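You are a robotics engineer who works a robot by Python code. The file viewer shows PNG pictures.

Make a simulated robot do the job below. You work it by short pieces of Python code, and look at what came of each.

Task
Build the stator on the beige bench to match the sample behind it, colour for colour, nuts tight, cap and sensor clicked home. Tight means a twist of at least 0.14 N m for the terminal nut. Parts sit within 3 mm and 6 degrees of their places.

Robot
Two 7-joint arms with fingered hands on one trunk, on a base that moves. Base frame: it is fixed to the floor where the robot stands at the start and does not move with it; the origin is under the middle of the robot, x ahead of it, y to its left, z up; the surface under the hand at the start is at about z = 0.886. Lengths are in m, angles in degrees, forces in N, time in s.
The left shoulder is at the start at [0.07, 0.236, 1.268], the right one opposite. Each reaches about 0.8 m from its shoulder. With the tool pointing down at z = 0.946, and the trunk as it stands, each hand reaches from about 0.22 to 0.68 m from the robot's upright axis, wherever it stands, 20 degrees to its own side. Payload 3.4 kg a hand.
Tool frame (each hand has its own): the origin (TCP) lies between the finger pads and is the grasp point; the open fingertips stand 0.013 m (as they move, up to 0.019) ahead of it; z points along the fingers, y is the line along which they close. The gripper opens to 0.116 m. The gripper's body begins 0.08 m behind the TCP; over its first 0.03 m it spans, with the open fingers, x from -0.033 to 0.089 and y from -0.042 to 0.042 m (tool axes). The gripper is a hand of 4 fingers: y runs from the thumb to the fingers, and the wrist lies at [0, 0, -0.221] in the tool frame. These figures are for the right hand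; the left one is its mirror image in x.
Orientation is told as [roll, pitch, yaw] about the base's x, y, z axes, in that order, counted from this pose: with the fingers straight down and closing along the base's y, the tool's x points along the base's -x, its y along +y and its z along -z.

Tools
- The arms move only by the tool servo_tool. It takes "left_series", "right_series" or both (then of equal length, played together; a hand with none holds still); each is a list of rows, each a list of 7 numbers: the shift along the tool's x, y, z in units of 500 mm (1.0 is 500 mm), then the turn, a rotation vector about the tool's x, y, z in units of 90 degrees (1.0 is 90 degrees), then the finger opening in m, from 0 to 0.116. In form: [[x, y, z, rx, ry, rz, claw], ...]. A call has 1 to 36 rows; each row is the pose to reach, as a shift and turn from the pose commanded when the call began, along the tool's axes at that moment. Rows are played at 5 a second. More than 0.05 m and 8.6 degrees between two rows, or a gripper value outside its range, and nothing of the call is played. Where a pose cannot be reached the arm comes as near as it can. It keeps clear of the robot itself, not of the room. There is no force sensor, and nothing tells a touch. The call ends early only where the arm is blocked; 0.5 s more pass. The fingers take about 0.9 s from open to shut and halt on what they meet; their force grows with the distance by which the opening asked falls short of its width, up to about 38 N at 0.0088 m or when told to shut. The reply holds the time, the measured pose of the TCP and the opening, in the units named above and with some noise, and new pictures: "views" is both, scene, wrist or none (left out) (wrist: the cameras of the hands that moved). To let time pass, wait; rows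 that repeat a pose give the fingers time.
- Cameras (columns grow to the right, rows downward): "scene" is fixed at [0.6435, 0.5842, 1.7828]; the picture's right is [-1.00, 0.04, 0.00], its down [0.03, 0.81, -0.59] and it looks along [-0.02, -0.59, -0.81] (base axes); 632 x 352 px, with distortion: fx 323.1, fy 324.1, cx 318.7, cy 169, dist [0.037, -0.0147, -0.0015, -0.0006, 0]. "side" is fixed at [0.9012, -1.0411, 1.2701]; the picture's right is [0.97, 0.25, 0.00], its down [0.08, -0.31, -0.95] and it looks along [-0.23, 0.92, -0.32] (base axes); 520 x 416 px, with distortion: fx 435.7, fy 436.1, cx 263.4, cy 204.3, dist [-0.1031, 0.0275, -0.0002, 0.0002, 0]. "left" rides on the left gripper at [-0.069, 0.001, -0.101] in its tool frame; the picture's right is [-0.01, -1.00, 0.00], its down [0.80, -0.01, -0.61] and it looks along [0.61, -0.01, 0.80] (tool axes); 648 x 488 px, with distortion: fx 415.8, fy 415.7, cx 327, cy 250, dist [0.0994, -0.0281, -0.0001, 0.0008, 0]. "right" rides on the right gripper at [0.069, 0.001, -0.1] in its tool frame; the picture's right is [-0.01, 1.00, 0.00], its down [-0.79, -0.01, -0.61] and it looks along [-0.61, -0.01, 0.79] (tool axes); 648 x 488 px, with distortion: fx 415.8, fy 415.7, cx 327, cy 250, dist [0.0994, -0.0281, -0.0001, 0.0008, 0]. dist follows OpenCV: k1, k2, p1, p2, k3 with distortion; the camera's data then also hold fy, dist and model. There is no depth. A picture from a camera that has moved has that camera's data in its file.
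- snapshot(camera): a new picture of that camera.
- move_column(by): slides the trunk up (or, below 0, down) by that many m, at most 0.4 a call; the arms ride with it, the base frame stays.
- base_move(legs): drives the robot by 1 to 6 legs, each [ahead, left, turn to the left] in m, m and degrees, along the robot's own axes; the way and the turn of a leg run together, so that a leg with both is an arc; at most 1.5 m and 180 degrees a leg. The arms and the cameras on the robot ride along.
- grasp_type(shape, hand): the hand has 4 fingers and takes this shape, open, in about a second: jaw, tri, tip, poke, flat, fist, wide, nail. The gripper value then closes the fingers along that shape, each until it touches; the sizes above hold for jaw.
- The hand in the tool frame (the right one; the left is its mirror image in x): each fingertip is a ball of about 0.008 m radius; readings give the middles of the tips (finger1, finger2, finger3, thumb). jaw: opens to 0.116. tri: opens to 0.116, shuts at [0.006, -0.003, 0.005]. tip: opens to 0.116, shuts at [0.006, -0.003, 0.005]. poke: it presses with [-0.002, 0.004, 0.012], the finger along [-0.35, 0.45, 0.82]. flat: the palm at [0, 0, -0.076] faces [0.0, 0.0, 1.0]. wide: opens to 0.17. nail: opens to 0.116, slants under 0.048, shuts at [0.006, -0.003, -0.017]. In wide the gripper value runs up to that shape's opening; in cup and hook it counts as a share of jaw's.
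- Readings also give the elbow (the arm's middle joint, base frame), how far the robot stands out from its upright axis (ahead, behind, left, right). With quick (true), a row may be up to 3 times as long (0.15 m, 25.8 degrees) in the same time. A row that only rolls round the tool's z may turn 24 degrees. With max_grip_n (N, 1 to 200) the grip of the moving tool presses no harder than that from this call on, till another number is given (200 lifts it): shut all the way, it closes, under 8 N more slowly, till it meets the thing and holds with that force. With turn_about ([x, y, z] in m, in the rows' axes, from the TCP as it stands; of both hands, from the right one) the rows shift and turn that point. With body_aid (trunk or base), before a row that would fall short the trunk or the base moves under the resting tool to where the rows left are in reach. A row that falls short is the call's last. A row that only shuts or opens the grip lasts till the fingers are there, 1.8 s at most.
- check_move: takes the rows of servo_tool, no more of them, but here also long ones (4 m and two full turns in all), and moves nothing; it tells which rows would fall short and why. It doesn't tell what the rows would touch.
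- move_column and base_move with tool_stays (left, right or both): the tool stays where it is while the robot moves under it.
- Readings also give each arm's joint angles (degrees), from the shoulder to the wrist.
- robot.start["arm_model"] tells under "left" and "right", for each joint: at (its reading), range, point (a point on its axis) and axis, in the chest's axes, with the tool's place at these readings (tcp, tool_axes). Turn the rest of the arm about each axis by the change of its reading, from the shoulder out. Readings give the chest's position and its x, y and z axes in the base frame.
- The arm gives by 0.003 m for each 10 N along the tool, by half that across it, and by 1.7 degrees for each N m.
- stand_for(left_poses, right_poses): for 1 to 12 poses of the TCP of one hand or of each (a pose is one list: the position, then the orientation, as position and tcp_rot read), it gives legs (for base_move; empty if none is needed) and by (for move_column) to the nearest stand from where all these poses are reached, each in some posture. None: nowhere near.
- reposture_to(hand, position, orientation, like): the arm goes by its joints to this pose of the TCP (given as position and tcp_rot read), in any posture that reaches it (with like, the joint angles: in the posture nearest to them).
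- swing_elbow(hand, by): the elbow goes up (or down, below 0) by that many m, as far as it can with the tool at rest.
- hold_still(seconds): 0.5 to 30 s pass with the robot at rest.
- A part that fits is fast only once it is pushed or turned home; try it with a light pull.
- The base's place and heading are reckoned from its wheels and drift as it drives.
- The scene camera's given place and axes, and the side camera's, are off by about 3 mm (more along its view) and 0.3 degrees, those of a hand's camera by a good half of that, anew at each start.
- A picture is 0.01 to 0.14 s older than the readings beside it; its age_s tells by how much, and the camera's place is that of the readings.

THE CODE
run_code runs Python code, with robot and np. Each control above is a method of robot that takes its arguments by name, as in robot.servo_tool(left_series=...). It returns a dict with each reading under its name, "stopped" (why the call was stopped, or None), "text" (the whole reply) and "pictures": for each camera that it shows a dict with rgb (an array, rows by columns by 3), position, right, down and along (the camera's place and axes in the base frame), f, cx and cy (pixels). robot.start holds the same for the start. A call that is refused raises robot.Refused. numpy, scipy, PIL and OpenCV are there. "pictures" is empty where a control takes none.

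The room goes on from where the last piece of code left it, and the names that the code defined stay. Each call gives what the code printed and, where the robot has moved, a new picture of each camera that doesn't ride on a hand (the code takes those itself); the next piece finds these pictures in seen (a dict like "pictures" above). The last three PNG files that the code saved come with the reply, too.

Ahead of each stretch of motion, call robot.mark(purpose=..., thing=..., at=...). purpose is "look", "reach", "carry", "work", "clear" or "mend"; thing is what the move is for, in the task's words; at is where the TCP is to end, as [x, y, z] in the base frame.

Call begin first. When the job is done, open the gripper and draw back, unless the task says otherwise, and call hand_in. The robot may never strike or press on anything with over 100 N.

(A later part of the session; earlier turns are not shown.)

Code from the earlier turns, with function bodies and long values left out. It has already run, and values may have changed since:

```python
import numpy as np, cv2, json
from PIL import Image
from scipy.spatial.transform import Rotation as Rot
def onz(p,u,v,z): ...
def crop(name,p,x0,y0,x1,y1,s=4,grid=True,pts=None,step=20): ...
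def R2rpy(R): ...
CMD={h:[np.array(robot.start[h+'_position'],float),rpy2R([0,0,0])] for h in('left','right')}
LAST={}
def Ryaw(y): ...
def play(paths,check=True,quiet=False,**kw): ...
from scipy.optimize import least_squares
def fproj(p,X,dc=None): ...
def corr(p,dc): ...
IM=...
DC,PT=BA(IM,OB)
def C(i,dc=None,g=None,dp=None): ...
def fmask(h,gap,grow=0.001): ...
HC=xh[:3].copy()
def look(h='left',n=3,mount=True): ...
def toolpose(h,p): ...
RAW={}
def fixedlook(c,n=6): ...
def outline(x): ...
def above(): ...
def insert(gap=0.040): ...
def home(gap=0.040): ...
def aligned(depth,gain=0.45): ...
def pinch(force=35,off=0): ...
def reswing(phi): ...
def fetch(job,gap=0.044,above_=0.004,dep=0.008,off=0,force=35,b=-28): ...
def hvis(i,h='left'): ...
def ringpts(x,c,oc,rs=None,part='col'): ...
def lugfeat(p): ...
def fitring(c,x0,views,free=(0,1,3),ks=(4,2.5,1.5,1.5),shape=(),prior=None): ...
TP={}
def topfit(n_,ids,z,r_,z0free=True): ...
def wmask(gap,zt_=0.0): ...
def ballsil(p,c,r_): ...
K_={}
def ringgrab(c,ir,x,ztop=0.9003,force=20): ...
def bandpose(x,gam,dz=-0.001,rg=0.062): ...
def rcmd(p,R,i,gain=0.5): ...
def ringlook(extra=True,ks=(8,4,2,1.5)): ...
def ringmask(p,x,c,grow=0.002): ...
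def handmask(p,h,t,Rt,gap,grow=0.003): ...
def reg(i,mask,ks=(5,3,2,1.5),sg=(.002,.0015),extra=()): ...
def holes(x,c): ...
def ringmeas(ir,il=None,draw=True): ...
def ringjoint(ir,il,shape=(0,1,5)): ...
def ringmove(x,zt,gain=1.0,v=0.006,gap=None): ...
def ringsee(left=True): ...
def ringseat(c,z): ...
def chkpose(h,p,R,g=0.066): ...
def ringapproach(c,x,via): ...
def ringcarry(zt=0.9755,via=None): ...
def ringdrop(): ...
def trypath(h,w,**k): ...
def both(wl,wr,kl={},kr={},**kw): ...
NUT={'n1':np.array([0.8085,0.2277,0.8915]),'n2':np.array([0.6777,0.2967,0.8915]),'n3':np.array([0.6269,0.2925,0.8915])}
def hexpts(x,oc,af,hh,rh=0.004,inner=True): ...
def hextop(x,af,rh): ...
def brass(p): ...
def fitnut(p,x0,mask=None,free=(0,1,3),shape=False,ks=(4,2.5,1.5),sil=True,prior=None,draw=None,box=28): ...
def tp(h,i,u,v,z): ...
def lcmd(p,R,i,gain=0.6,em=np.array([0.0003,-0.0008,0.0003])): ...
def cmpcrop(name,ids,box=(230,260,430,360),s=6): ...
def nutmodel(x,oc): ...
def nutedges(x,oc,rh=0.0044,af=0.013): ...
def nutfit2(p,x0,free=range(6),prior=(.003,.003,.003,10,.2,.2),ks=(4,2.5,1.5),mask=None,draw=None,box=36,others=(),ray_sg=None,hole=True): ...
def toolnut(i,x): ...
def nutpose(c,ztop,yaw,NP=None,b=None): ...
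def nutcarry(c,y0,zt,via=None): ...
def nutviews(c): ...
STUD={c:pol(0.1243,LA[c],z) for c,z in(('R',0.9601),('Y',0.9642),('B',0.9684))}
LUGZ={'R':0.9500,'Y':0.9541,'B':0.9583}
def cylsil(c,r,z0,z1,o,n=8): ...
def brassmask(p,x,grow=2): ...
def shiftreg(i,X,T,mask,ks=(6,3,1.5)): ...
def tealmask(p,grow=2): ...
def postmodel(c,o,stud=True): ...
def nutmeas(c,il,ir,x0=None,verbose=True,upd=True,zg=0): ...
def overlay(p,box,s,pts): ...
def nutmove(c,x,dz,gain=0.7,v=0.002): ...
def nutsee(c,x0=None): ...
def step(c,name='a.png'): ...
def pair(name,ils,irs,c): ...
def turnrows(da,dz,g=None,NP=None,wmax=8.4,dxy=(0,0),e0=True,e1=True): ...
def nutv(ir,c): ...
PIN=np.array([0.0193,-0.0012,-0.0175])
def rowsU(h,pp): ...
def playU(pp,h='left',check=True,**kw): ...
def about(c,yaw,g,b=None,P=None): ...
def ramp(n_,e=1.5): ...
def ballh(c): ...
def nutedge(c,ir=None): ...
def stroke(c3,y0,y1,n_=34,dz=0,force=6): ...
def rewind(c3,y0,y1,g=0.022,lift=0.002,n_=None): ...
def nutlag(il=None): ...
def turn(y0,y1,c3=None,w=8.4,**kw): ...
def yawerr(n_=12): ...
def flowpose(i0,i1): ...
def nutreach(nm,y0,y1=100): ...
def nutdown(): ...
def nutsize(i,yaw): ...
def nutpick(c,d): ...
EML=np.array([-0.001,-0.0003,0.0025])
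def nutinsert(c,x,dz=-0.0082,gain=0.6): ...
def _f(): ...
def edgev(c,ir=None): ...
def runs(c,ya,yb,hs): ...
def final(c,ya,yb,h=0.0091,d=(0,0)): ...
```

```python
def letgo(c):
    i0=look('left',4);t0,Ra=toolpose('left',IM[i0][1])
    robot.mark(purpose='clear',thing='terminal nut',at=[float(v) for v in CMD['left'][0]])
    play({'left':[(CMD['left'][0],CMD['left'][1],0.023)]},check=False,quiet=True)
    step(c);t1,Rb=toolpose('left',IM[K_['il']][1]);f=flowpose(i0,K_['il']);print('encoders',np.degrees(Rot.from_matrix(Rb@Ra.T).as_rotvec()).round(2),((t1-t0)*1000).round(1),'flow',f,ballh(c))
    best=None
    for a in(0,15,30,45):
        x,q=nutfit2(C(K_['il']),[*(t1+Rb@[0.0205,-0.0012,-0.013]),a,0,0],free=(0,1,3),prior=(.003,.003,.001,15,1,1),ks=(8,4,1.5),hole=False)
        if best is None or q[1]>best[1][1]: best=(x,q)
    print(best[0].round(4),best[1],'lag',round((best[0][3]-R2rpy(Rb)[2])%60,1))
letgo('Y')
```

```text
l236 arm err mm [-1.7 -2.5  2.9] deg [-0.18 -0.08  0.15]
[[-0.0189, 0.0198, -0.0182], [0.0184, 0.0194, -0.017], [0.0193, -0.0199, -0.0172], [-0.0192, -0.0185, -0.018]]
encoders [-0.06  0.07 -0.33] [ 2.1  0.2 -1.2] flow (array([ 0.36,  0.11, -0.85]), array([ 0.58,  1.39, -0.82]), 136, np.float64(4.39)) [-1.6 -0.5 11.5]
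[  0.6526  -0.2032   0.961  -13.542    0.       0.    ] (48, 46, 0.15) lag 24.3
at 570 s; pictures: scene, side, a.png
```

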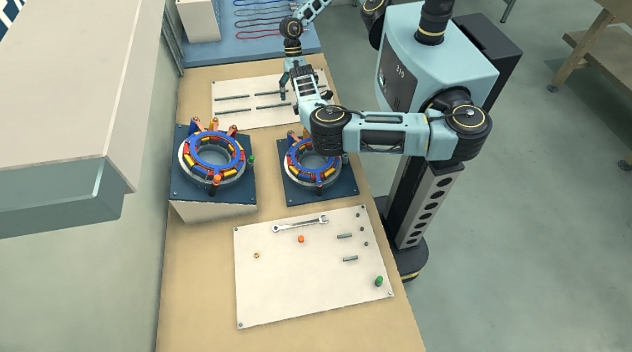

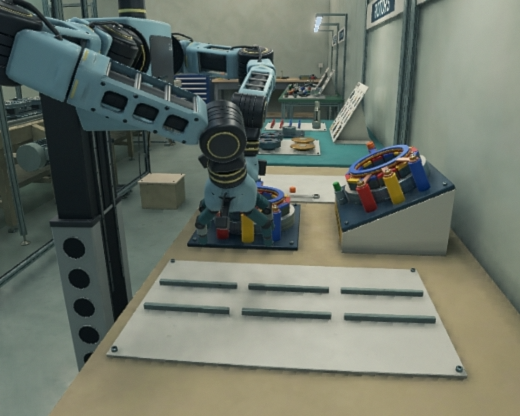

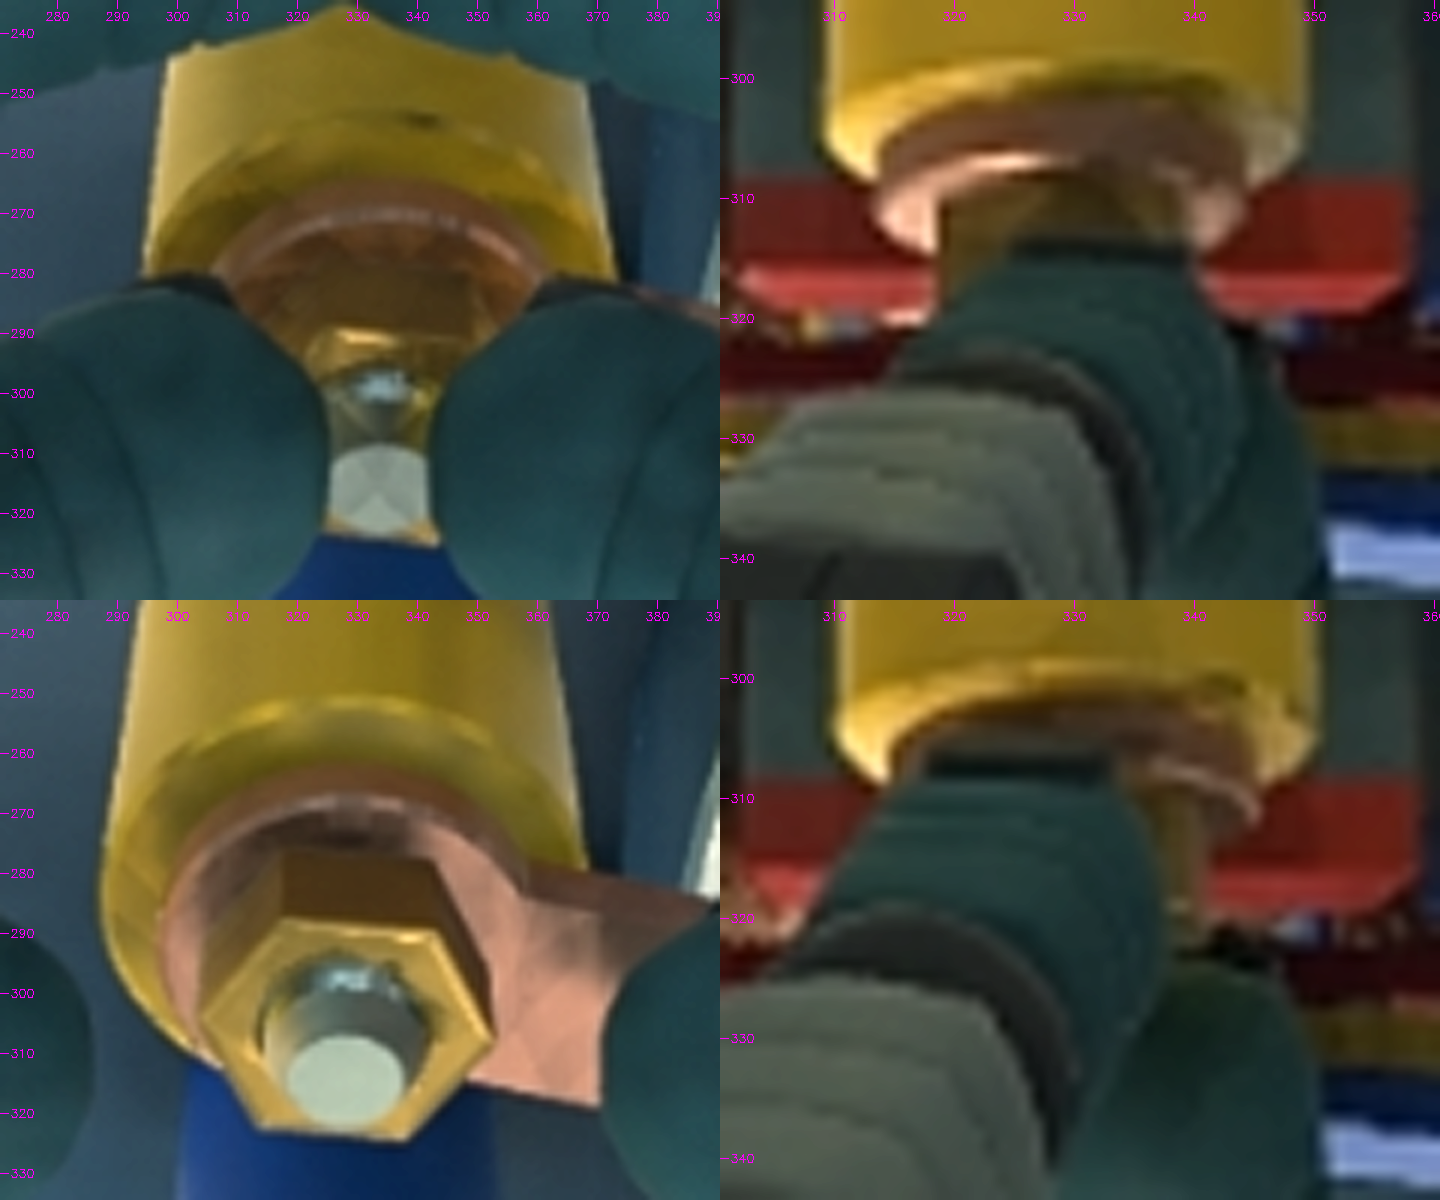

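```python
def flowpose(i0,i1,draw=None):
    p0=corr(RAW.get(i0,IM[i0][1]),DC['left']);G=[]
    for i in(i0,i1):
        g=IM[i][1]['rgb'].astype(np.float32);g=np.log(g.mean(2)+10);g=cv2.GaussianBlur(g,(0,0),1)-cv2.GaussianBlur(g,(0,0),8);G.append(np.clip(128+g*250,0,255).astype(np.uint8))
    m=~(fmask('left',0.0,0.010)|fmask('left',0.03,0.010)|tealmask(IM[i0][1],10)|tealmask(IM[i1][1],10));m[:12]=0;m[440:]=0;m[330:,:215]=0;m[330:,450:]=0;m[240:345,280:380]=0
    q0=cv2.goodFeaturesToTrack(G[0],150,0.06,8,mask=m.astype(np.uint8),blockSize=7);q1,st,_=cv2.calcOpticalFlowPyrLK(G[0],G[1],q0,None,winSize=(21,21),maxLevel=2);qb,sb,_=cv2.calcOpticalFlowPyrLK(G[1],G[0],q1,None,winSize=(21,21),maxLevel=2)
    k=(st[:,0]>0)&(sb[:,0]>0)&(np.linalg.norm(qb-q0,axis=2)[:,0]<0.2);q0=q0[k,0];q1=q1[k,0]
    def X3(u,v):
        for c in'BYR':
            X=onz(p0,u,v,LUGZ[c]+0.002)
            if np.linalg.norm(X[:2]-STUD[c][:2])<0.016: return X
        X=onz(p0,u,v,0.948);r=np.linalg.norm(X[:2]-HC[:2])
        if 0.05<r<0.09: return X
        X=onz(p0,u,v,0.92)
        return X if np.linalg.norm(X[:2]-HC[:2])<0.1 else onz(p0,u,v,0.892)
    X=np.array([X3(*q) for q in q0]);f=lambda y:(fproj(p0,X,y)-fproj(p0,X)-(q1-q0)).ravel()
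    y=least_squares(lambda y:np.concatenate([f(y),y/np.array([.004]*3+[.003]*3)*0.3]),np.zeros(6),loss='soft_l1',f_scale=0.3,x_scale=0.001).x
    s=least_squares(lambda y:np.concatenate([f(y),y/np.array([.004]*3+[.003]*3)*0.2]),y,loss='cauchy',f_scale=0.25,x_scale=0.001)
    t0,Ra=toolpose('left',p0);t1,Rb=toolpose('left',corr(p0,s.x))
    if draw: crop(draw,p0,0,0,648,488,2,pts=q0[np.abs(f(s.x)).reshape(-1,2).max(1)<0.5])
    return np.degrees(Rot.from_matrix(Rb@Ra.T).as_rotvec()).round(2),(((t1+Rb@PIN)-(t0+Ra@PIN))*1000).round(2),len(X),np.median(np.abs(f(s.x))).round(2)
print([k for k in IM if k[0]=='l'][-8:])
print('blue',flowpose('l197','l198','a.png'));print('yellow',flowpose('l235','l236','b.png'))
```

```text
['l225', 'l226', 'l228', 'l230', 'l231', 'l233', 'l235', 'l236']
blue (array([-0.34,  0.17, -0.62]), array([ 0.74,  0.42, -2.31]), 16, np.float64(0.09))
yellow (array([0.17, 0.12, 0.34]), array([ 0.89,  1.64, -1.69]), 7, np.float64(0.08))
at 570 s; pictures: a.png, b.png
```

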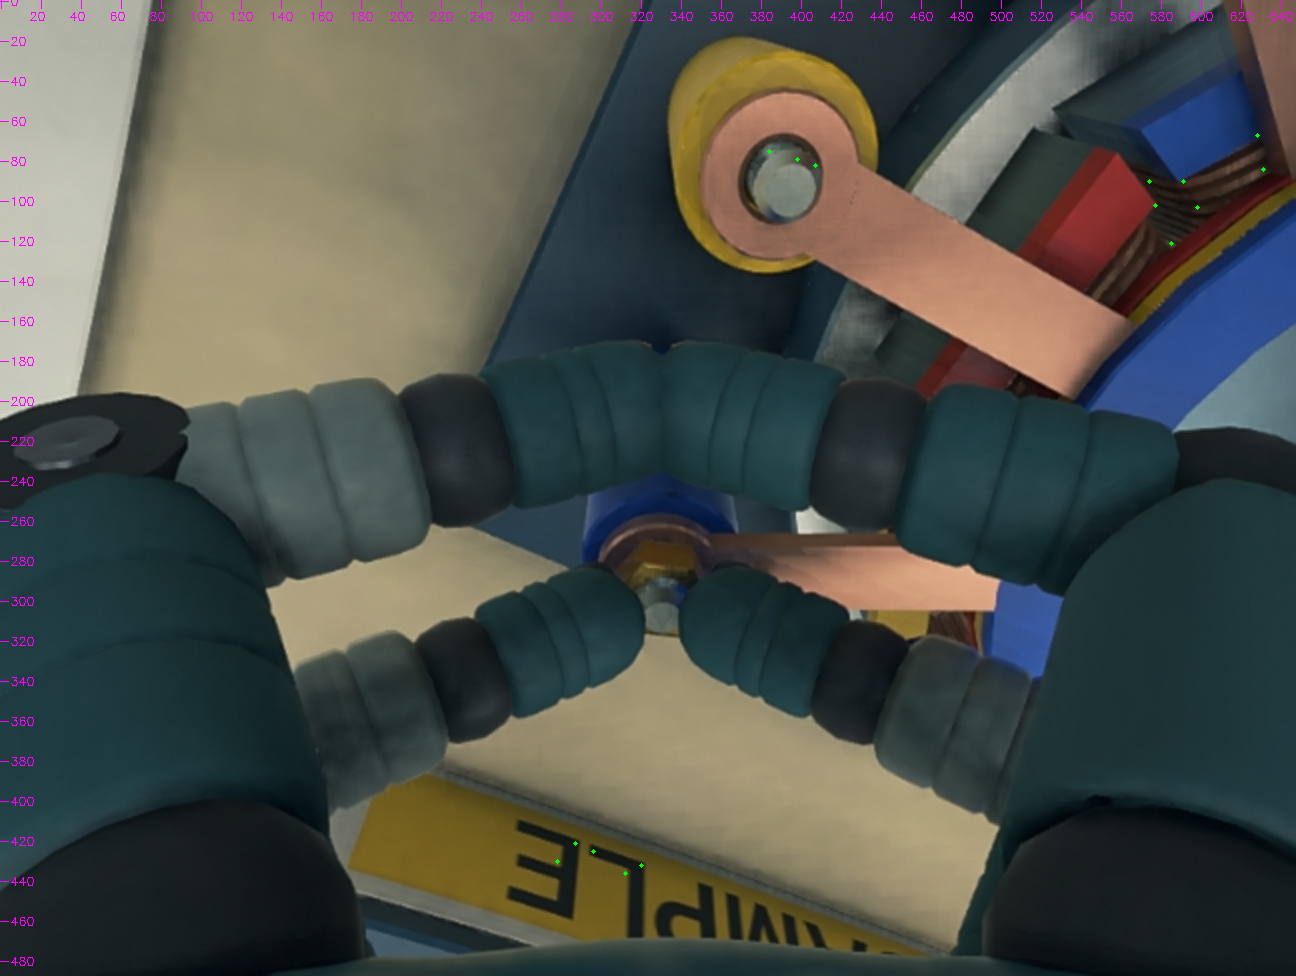

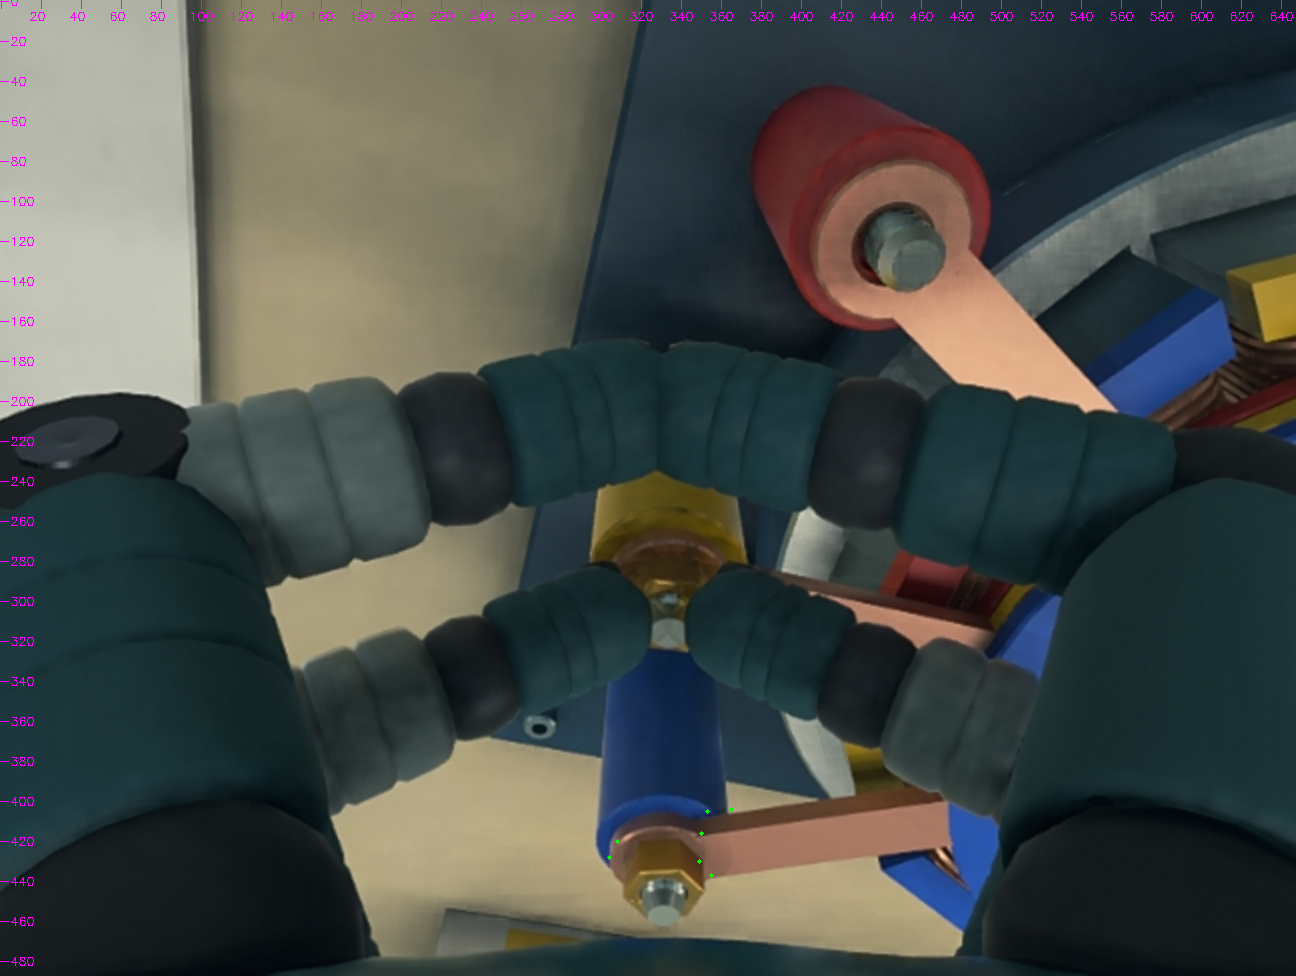

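```python
import inspect
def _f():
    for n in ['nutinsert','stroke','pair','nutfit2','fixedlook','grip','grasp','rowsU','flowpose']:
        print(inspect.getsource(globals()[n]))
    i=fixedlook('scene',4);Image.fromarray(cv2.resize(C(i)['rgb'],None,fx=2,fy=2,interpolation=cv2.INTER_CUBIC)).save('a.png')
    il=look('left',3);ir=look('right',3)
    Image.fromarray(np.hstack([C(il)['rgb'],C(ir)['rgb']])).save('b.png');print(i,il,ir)
_f()
```

```text
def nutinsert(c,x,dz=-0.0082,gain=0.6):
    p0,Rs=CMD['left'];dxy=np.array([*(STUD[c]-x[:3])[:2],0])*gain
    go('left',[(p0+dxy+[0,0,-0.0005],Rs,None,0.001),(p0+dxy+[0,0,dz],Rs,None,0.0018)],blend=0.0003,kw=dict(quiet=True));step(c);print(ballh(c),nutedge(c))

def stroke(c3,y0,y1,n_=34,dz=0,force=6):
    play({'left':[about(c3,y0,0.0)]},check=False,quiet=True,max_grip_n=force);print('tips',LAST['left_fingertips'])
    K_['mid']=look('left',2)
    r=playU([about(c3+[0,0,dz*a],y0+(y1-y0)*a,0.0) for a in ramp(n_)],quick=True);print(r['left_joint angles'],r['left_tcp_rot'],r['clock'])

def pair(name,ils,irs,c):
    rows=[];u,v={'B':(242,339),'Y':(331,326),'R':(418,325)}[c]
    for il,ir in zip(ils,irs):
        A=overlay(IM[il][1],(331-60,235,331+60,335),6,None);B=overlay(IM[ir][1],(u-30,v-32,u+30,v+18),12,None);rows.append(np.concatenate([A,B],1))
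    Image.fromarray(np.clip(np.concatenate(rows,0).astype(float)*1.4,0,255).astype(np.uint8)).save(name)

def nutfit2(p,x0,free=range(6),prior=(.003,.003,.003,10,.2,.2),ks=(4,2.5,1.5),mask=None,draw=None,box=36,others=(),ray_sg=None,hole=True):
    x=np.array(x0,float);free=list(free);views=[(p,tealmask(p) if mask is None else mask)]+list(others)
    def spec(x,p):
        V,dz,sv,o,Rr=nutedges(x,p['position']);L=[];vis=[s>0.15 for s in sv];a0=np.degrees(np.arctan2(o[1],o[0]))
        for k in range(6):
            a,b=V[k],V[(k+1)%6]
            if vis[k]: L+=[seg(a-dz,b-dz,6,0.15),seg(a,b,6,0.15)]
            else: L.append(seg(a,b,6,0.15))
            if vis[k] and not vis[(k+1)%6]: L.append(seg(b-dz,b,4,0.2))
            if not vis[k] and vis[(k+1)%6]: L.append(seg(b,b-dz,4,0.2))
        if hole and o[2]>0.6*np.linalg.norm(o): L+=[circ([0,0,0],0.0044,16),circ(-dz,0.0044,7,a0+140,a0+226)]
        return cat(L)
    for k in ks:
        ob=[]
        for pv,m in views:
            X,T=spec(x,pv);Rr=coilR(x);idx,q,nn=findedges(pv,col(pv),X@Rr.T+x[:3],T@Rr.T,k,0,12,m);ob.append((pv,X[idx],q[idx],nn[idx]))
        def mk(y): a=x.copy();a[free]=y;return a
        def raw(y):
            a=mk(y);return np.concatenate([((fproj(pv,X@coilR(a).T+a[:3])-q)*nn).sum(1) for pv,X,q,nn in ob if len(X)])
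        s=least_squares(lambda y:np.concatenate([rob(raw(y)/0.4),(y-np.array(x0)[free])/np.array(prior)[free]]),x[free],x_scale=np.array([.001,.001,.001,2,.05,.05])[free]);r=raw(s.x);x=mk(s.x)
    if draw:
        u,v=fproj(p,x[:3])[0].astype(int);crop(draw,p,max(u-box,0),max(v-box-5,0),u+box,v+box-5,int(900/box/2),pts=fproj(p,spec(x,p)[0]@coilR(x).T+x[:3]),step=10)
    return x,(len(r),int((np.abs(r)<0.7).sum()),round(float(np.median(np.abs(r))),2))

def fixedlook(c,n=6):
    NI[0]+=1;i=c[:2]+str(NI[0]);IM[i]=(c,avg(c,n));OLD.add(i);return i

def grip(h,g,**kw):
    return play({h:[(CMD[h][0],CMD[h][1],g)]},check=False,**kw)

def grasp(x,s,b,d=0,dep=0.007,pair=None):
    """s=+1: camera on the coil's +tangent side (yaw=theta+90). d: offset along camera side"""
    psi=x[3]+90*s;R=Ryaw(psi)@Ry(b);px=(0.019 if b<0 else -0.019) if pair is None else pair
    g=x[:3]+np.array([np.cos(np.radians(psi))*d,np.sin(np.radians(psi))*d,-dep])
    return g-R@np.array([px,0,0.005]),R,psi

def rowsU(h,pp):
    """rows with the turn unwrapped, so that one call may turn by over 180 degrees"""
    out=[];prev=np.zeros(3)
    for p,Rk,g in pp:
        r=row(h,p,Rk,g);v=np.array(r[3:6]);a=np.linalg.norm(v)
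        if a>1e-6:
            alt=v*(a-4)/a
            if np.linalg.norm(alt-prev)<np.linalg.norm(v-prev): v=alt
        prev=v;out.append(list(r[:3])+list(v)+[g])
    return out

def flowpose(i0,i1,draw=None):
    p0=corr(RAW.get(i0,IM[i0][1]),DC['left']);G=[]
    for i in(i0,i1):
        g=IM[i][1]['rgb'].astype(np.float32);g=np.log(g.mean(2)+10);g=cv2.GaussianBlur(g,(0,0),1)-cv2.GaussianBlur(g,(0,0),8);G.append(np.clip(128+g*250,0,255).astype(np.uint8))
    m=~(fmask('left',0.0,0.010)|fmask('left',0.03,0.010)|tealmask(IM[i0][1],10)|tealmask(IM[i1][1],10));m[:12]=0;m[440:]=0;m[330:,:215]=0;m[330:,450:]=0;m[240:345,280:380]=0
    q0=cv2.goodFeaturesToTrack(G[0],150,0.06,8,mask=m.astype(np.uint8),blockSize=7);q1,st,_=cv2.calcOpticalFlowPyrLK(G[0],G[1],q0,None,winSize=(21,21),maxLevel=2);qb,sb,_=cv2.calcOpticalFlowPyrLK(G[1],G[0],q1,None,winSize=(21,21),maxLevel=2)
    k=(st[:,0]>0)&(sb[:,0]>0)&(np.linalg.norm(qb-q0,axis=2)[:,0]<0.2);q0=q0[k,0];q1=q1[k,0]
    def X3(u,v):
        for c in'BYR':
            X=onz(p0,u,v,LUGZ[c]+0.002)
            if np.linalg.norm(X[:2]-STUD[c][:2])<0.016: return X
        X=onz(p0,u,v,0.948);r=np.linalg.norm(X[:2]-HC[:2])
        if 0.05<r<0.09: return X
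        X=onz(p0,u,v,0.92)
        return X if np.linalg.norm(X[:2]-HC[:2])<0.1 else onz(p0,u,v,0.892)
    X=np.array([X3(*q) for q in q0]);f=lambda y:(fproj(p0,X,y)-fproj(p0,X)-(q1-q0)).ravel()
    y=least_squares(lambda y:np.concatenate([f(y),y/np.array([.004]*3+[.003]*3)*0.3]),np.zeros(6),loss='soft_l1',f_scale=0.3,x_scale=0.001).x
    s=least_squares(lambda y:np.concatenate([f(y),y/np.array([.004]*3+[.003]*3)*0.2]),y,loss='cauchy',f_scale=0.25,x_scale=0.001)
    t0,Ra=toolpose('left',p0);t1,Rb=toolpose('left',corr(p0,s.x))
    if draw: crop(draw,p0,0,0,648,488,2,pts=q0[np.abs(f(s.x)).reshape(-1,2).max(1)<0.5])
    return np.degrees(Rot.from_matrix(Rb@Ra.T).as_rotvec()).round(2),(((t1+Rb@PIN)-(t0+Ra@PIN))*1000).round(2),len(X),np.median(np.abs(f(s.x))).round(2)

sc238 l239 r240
at 570 s; pictures: a.png, b.png
```

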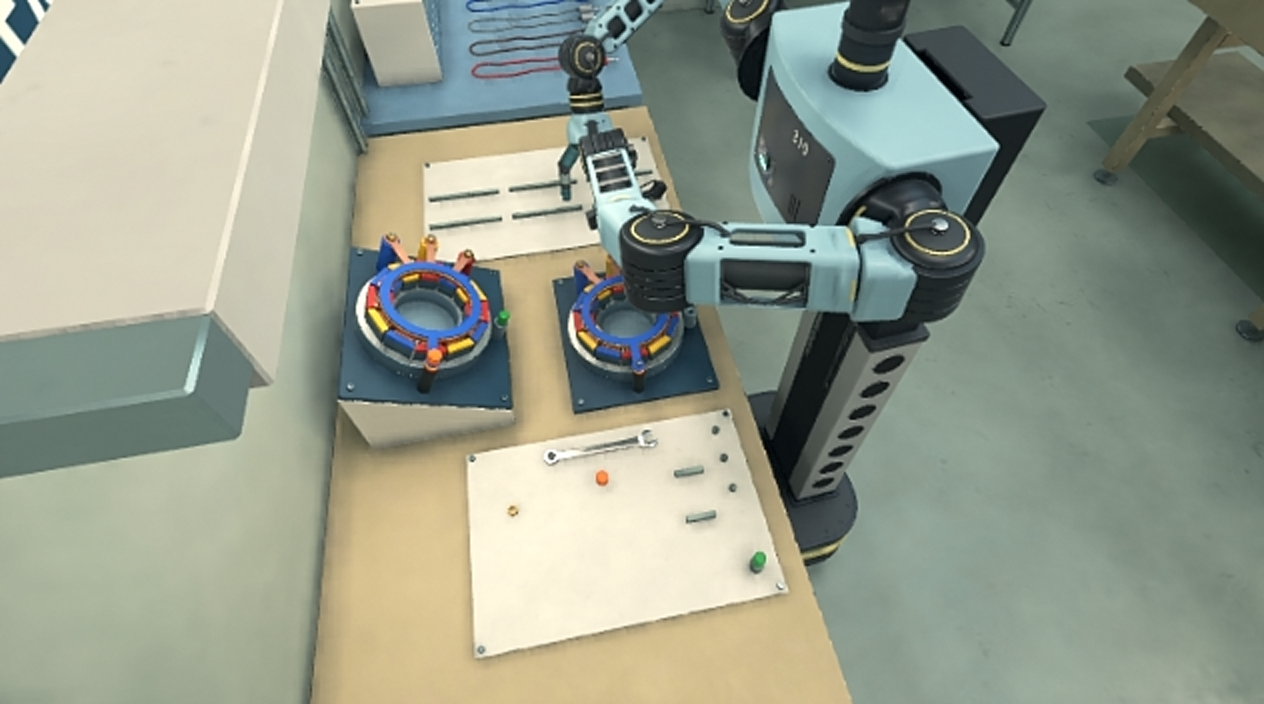

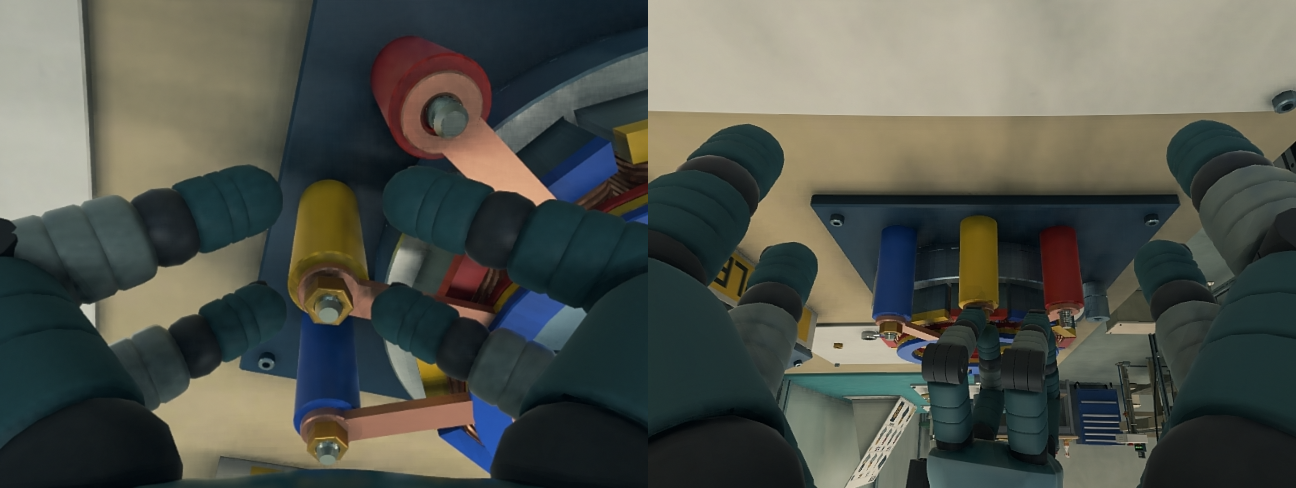

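```python
def _f():
    K_['il']='l239';K_['i']='r240'
    print(ballh('Y'),K_['ax'],CMD['left'][0]+CMD['left'][1]@PIN)
    t1,Rb=toolpose('left',IM['l239'][1]);print(R2rpy(Rb))
    for a in(0,15,30,45):
        x,q=nutfit2(C('l239'),[*(t1+Rb@[0.0205,-0.0012,-0.013]),a,0,0],free=(0,1,3),prior=(.003,.003,.001,15,1,1),ks=(8,4,1.5),hole=False);print(x.round(4),q,((x[:3]-t1)@Rb).round(4))
    crop('a.png',C('l239'),240,230,420,480,5)
    print(LAST['left_fingertips'],LAST['left_joint angles'])
_f()
```

```text
[-1.6 -0.5 11.5] [ 0.65394766 -0.20003813  0.9627    ] [ 0.65394766 -0.20003813  0.9627    ]
[   0.20042565   -6.99950295 -157.87439035]
[  0.6526  -0.2032   0.961  -13.5811   0.       0.    ] (48, 46, 0.15) [ 0.02   -0.0003 -0.0129]
[ 0.6525 -0.2036  0.961  26.9991  0.      0.    ] (40, 17, 0.89) [ 0.0197  0.0001 -0.0129]
[ 0.6526 -0.2032  0.961  45.7541  0.      0.    ] (50, 48, 0.21) [ 0.0199 -0.0003 -0.0129]
[ 0.6526 -0.2032  0.961  46.5383  0.      0.    ] (47, 45, 0.14) [ 0.02   -0.0003 -0.0129]
[[-0.0189, 0.0198, -0.0182], [0.0184, 0.0194, -0.017], [0.0193, -0.0199, -0.0172], [-0.0192, -0.0185, -0.018]] [84.8, -16.5, -105.5, 78.2, -85.3, 73.3, -166.4]
at 570 s; pictures: a.png
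```

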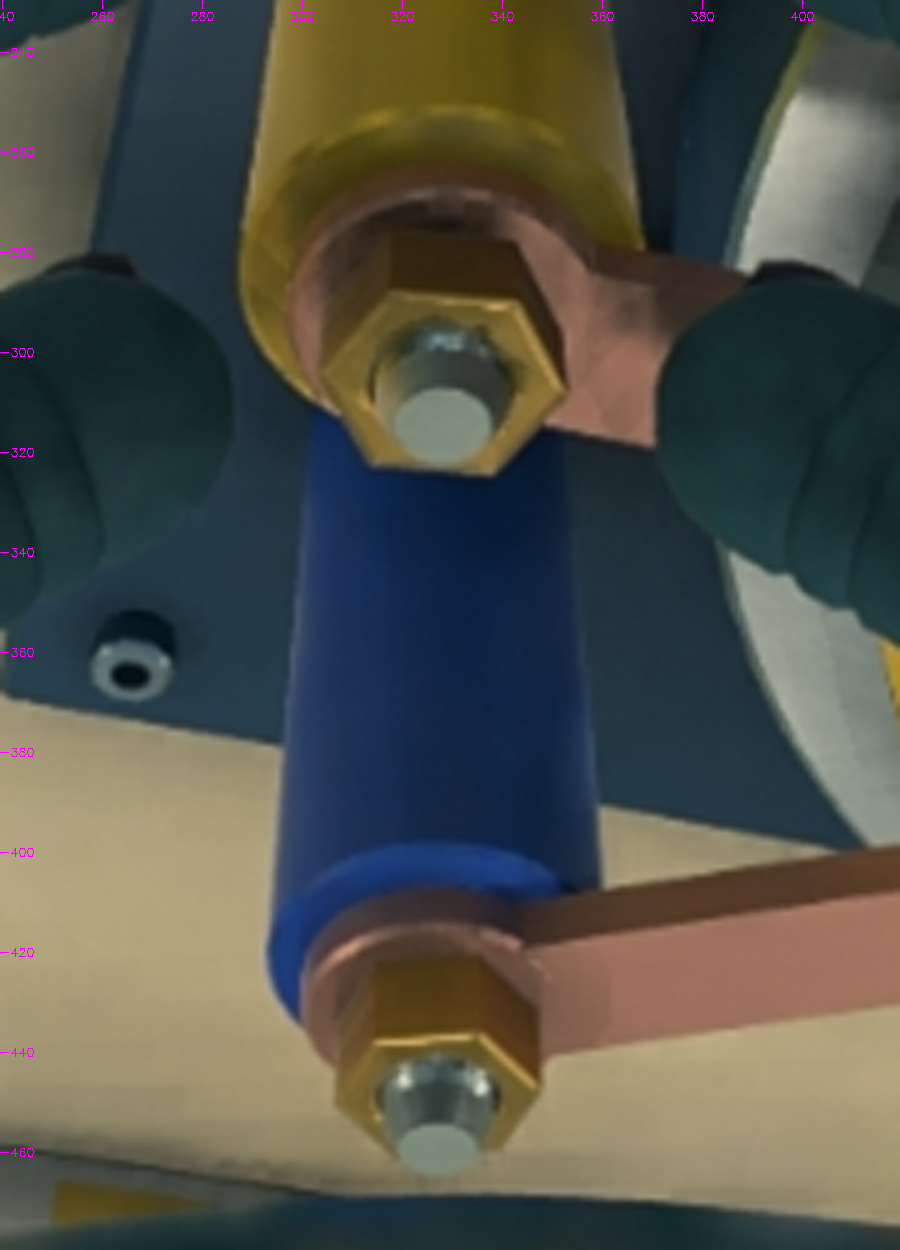

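```python
def _f():
    c3=K_['ax'].copy()+[0.0002,-0.0006,-0.0003]
    robot.mark(purpose='work',thing='terminal nut',at=[float(v) for v in about(c3,-150,0)[0]])
    c0=K_['ax'].copy()
    playU([about(c0+(c3-c0)*a,-158+25*a,0.023) for a in ramp(4)])
    step('Y');print(ballh('Y'))
    play({'left':[about(c3,-133,0.0)]*2},check=False,quiet=True,max_grip_n=200);K_['ax']=c3
    step('Y');print(ballh('Y'),nutlag(),LAST['left_joint angles']);K_['g0']=K_['il']
_f()
```

```text
l241 arm err mm [-1.6 -0.2  2.3] deg [-0.09  0.14 -0.22]
[[-0.0189, 0.0198, -0.0182], [0.0184, 0.0194, -0.017], [0.0195, -0.019, -0.0171], [-0.0188, -0.02, -0.0169]]
[-1.1  1.  10.5]
l243 arm err mm [-1.4 -1.2  3.9] deg [-0.02  0.02 -0.37]
[[-0.0189, 0.0066, -0.0182], [0.0195, 0.0093, -0.0176], [0.0193, -0.0096, -0.0183], [-0.0188, -0.0051, -0.0185]]
[-1.   0.  12.2] (np.float64(-0.4), np.float64(46.2), (10, 9, 0.16)) [85.1, -16.2, -105.6, 78.6, -86.3, 70.6, -141.6]
at 573 s; pictures: scene, side, a.png
```

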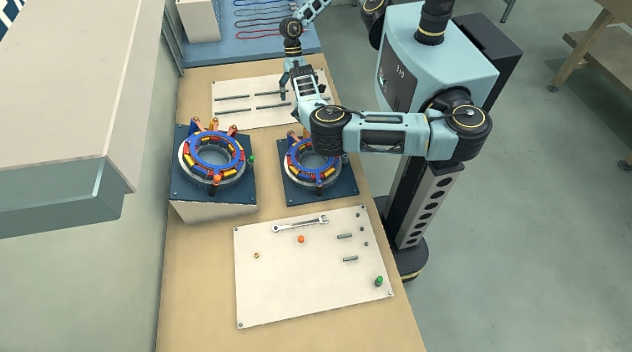

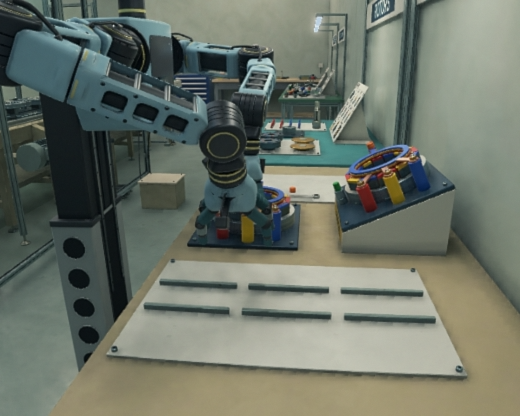

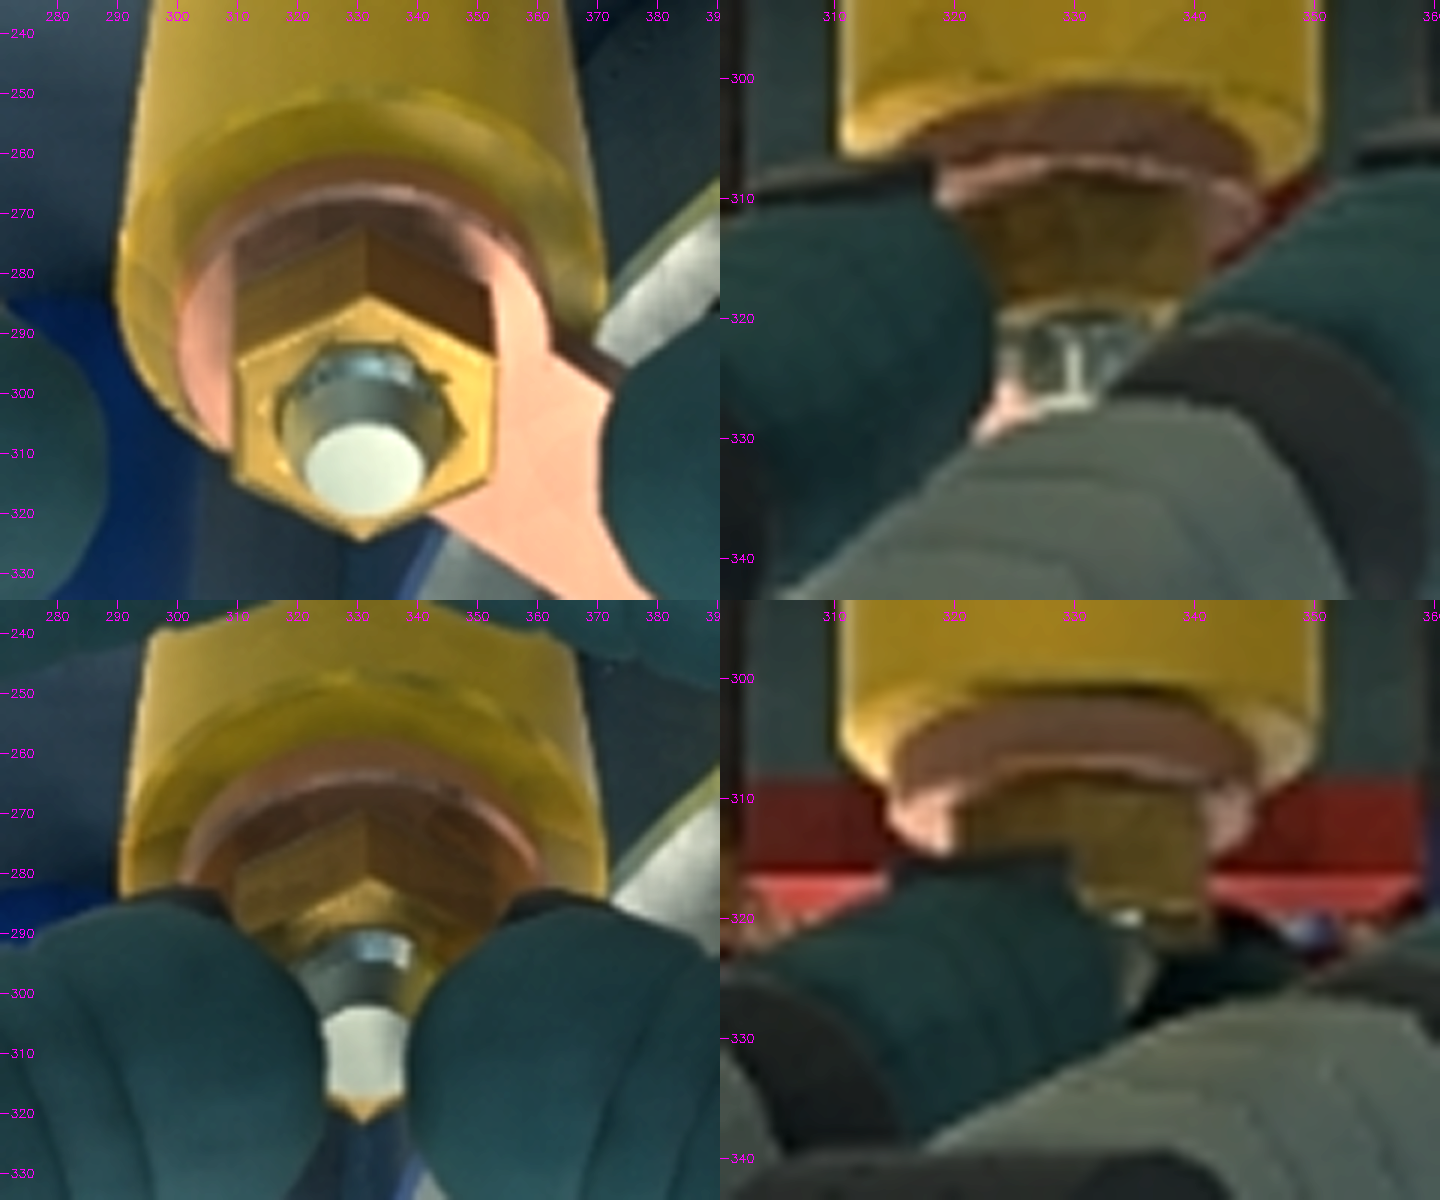

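```python
def _f():
    c3=K_['ax']+[0,0,-0.0008]
    playU([about(c3,-133-16*a,0.0) for a in ramp(5)]);K_['ax']=c3
    step('Y');print(ballh('Y'),nutlag(),LAST['left_joint angles'],LAST['left_tcp_rot'])
_f()
```

```text
l245 arm err mm [-1.1 -0.8  5.5] deg [-0.02 -0.15  0.28]
[[-0.0193, 0.0059, -0.0184], [0.0194, 0.0097, -0.018], [0.0185, -0.0114, -0.0184], [-0.0191, -0.003, -0.0194]]
[-0.8  0.7 13. ] (np.float64(15.8), np.float64(47.1), (15, 14, 0.11)) [84.9, -16.5, -105.4, 78.1, -85.6, 72.5, -157.4] [0.1, -6.9, -148.8]
at 575 s; pictures: scene, side, a.png
```

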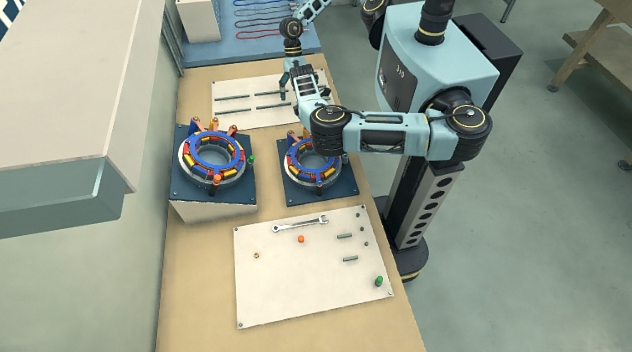

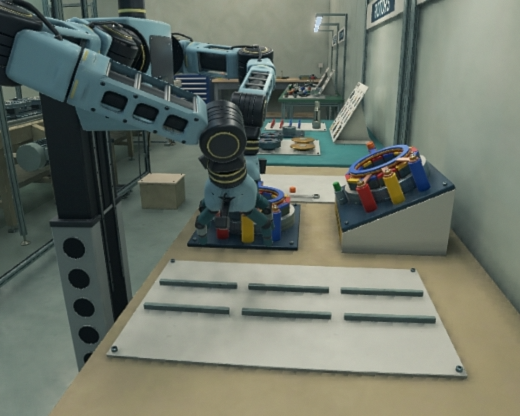

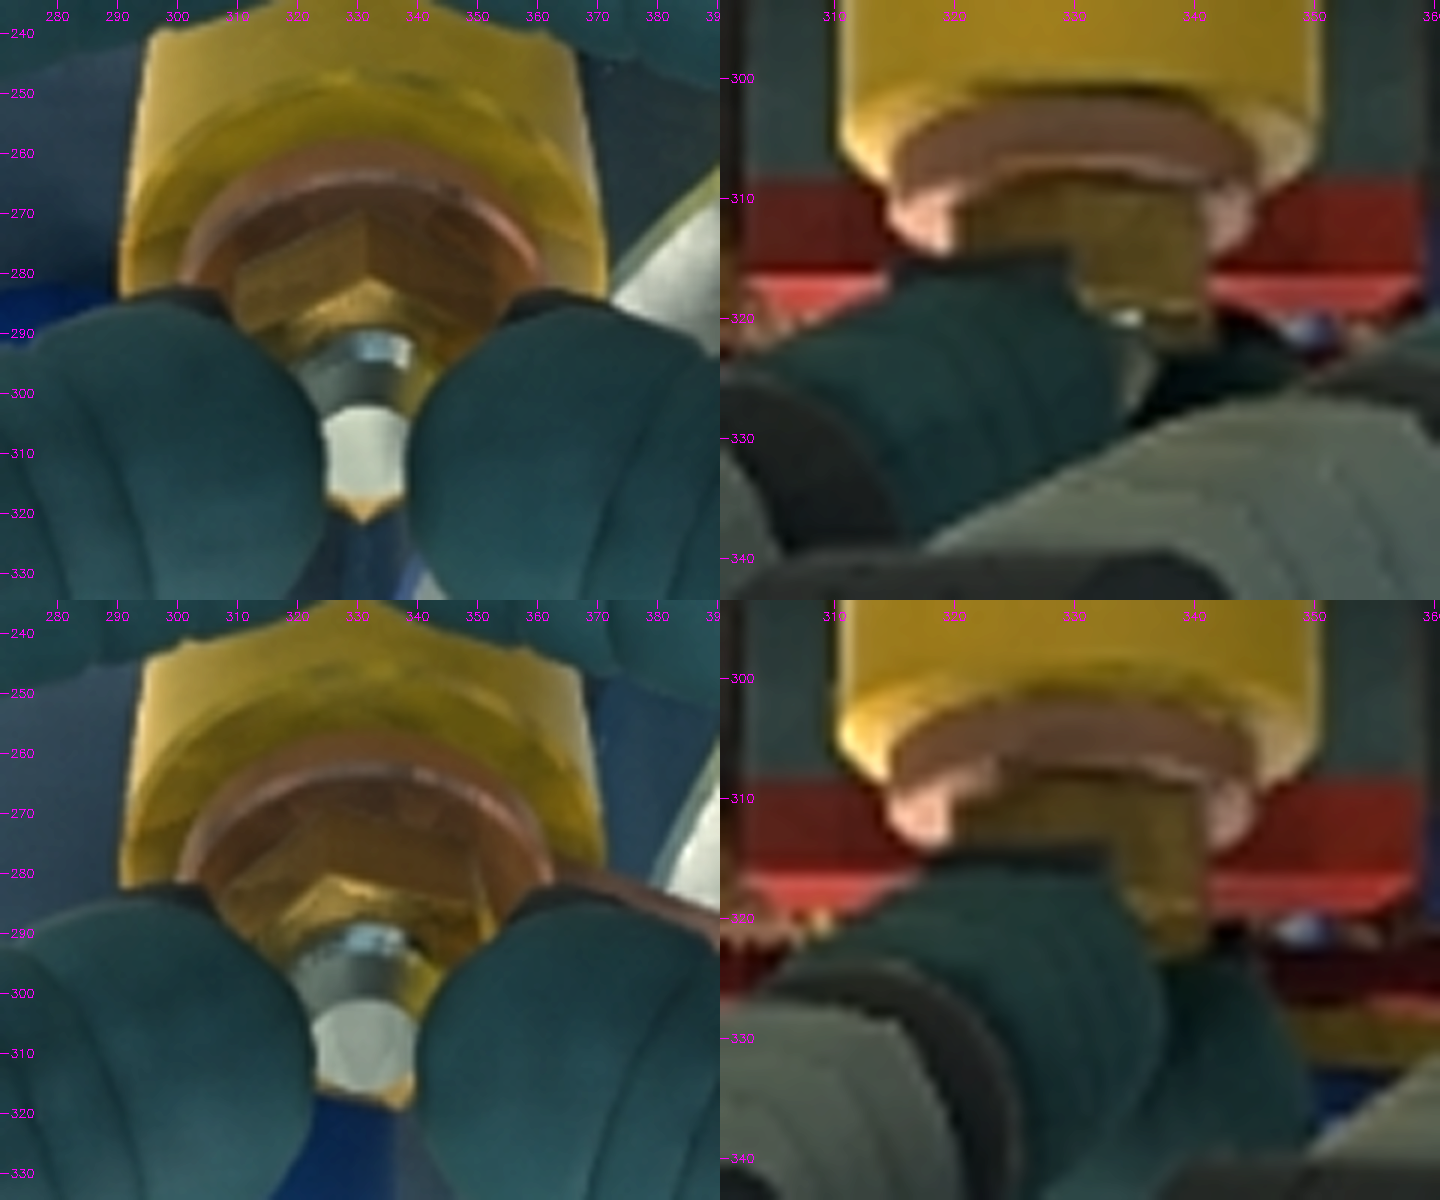

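```python
letgo('Y')
print(NUT, EML, TP['R'] if 'R' in TP else None)
```

```text
l248 arm err mm [-0.7  0.5  2.9] deg [-0.12  0.17 -0.18]
[[-0.0187, 0.0203, -0.019], [0.0192, 0.02, -0.0167], [0.0186, -0.0208, -0.0173], [-0.0195, -0.0191, -0.018]]
encoders [-0.09  0.32 -0.46] [ 0.3  1.2 -2.5] flow (array([-0.63,  0.89, -0.1 ]), array([-0.12, -0.11, -2.27]), 10, np.float64(0.08)) [-0.3  1.8 10.4]
[  0.654   -0.2002   0.9599 -13.462    0.       0.    ] (48, 46, 0.21) lag 15.7
{'n1': array([0.8085, 0.2277, 0.8915]), 'n2': array([0.6777, 0.2967, 0.8915]), 'n3': array([0.6269, 0.2925, 0.8915])} [-0.001  -0.0003  0.0025] [ 0.59392269 -0.19630228  0.9601    ]
at 576 s; pictures: scene, side, a.png
```

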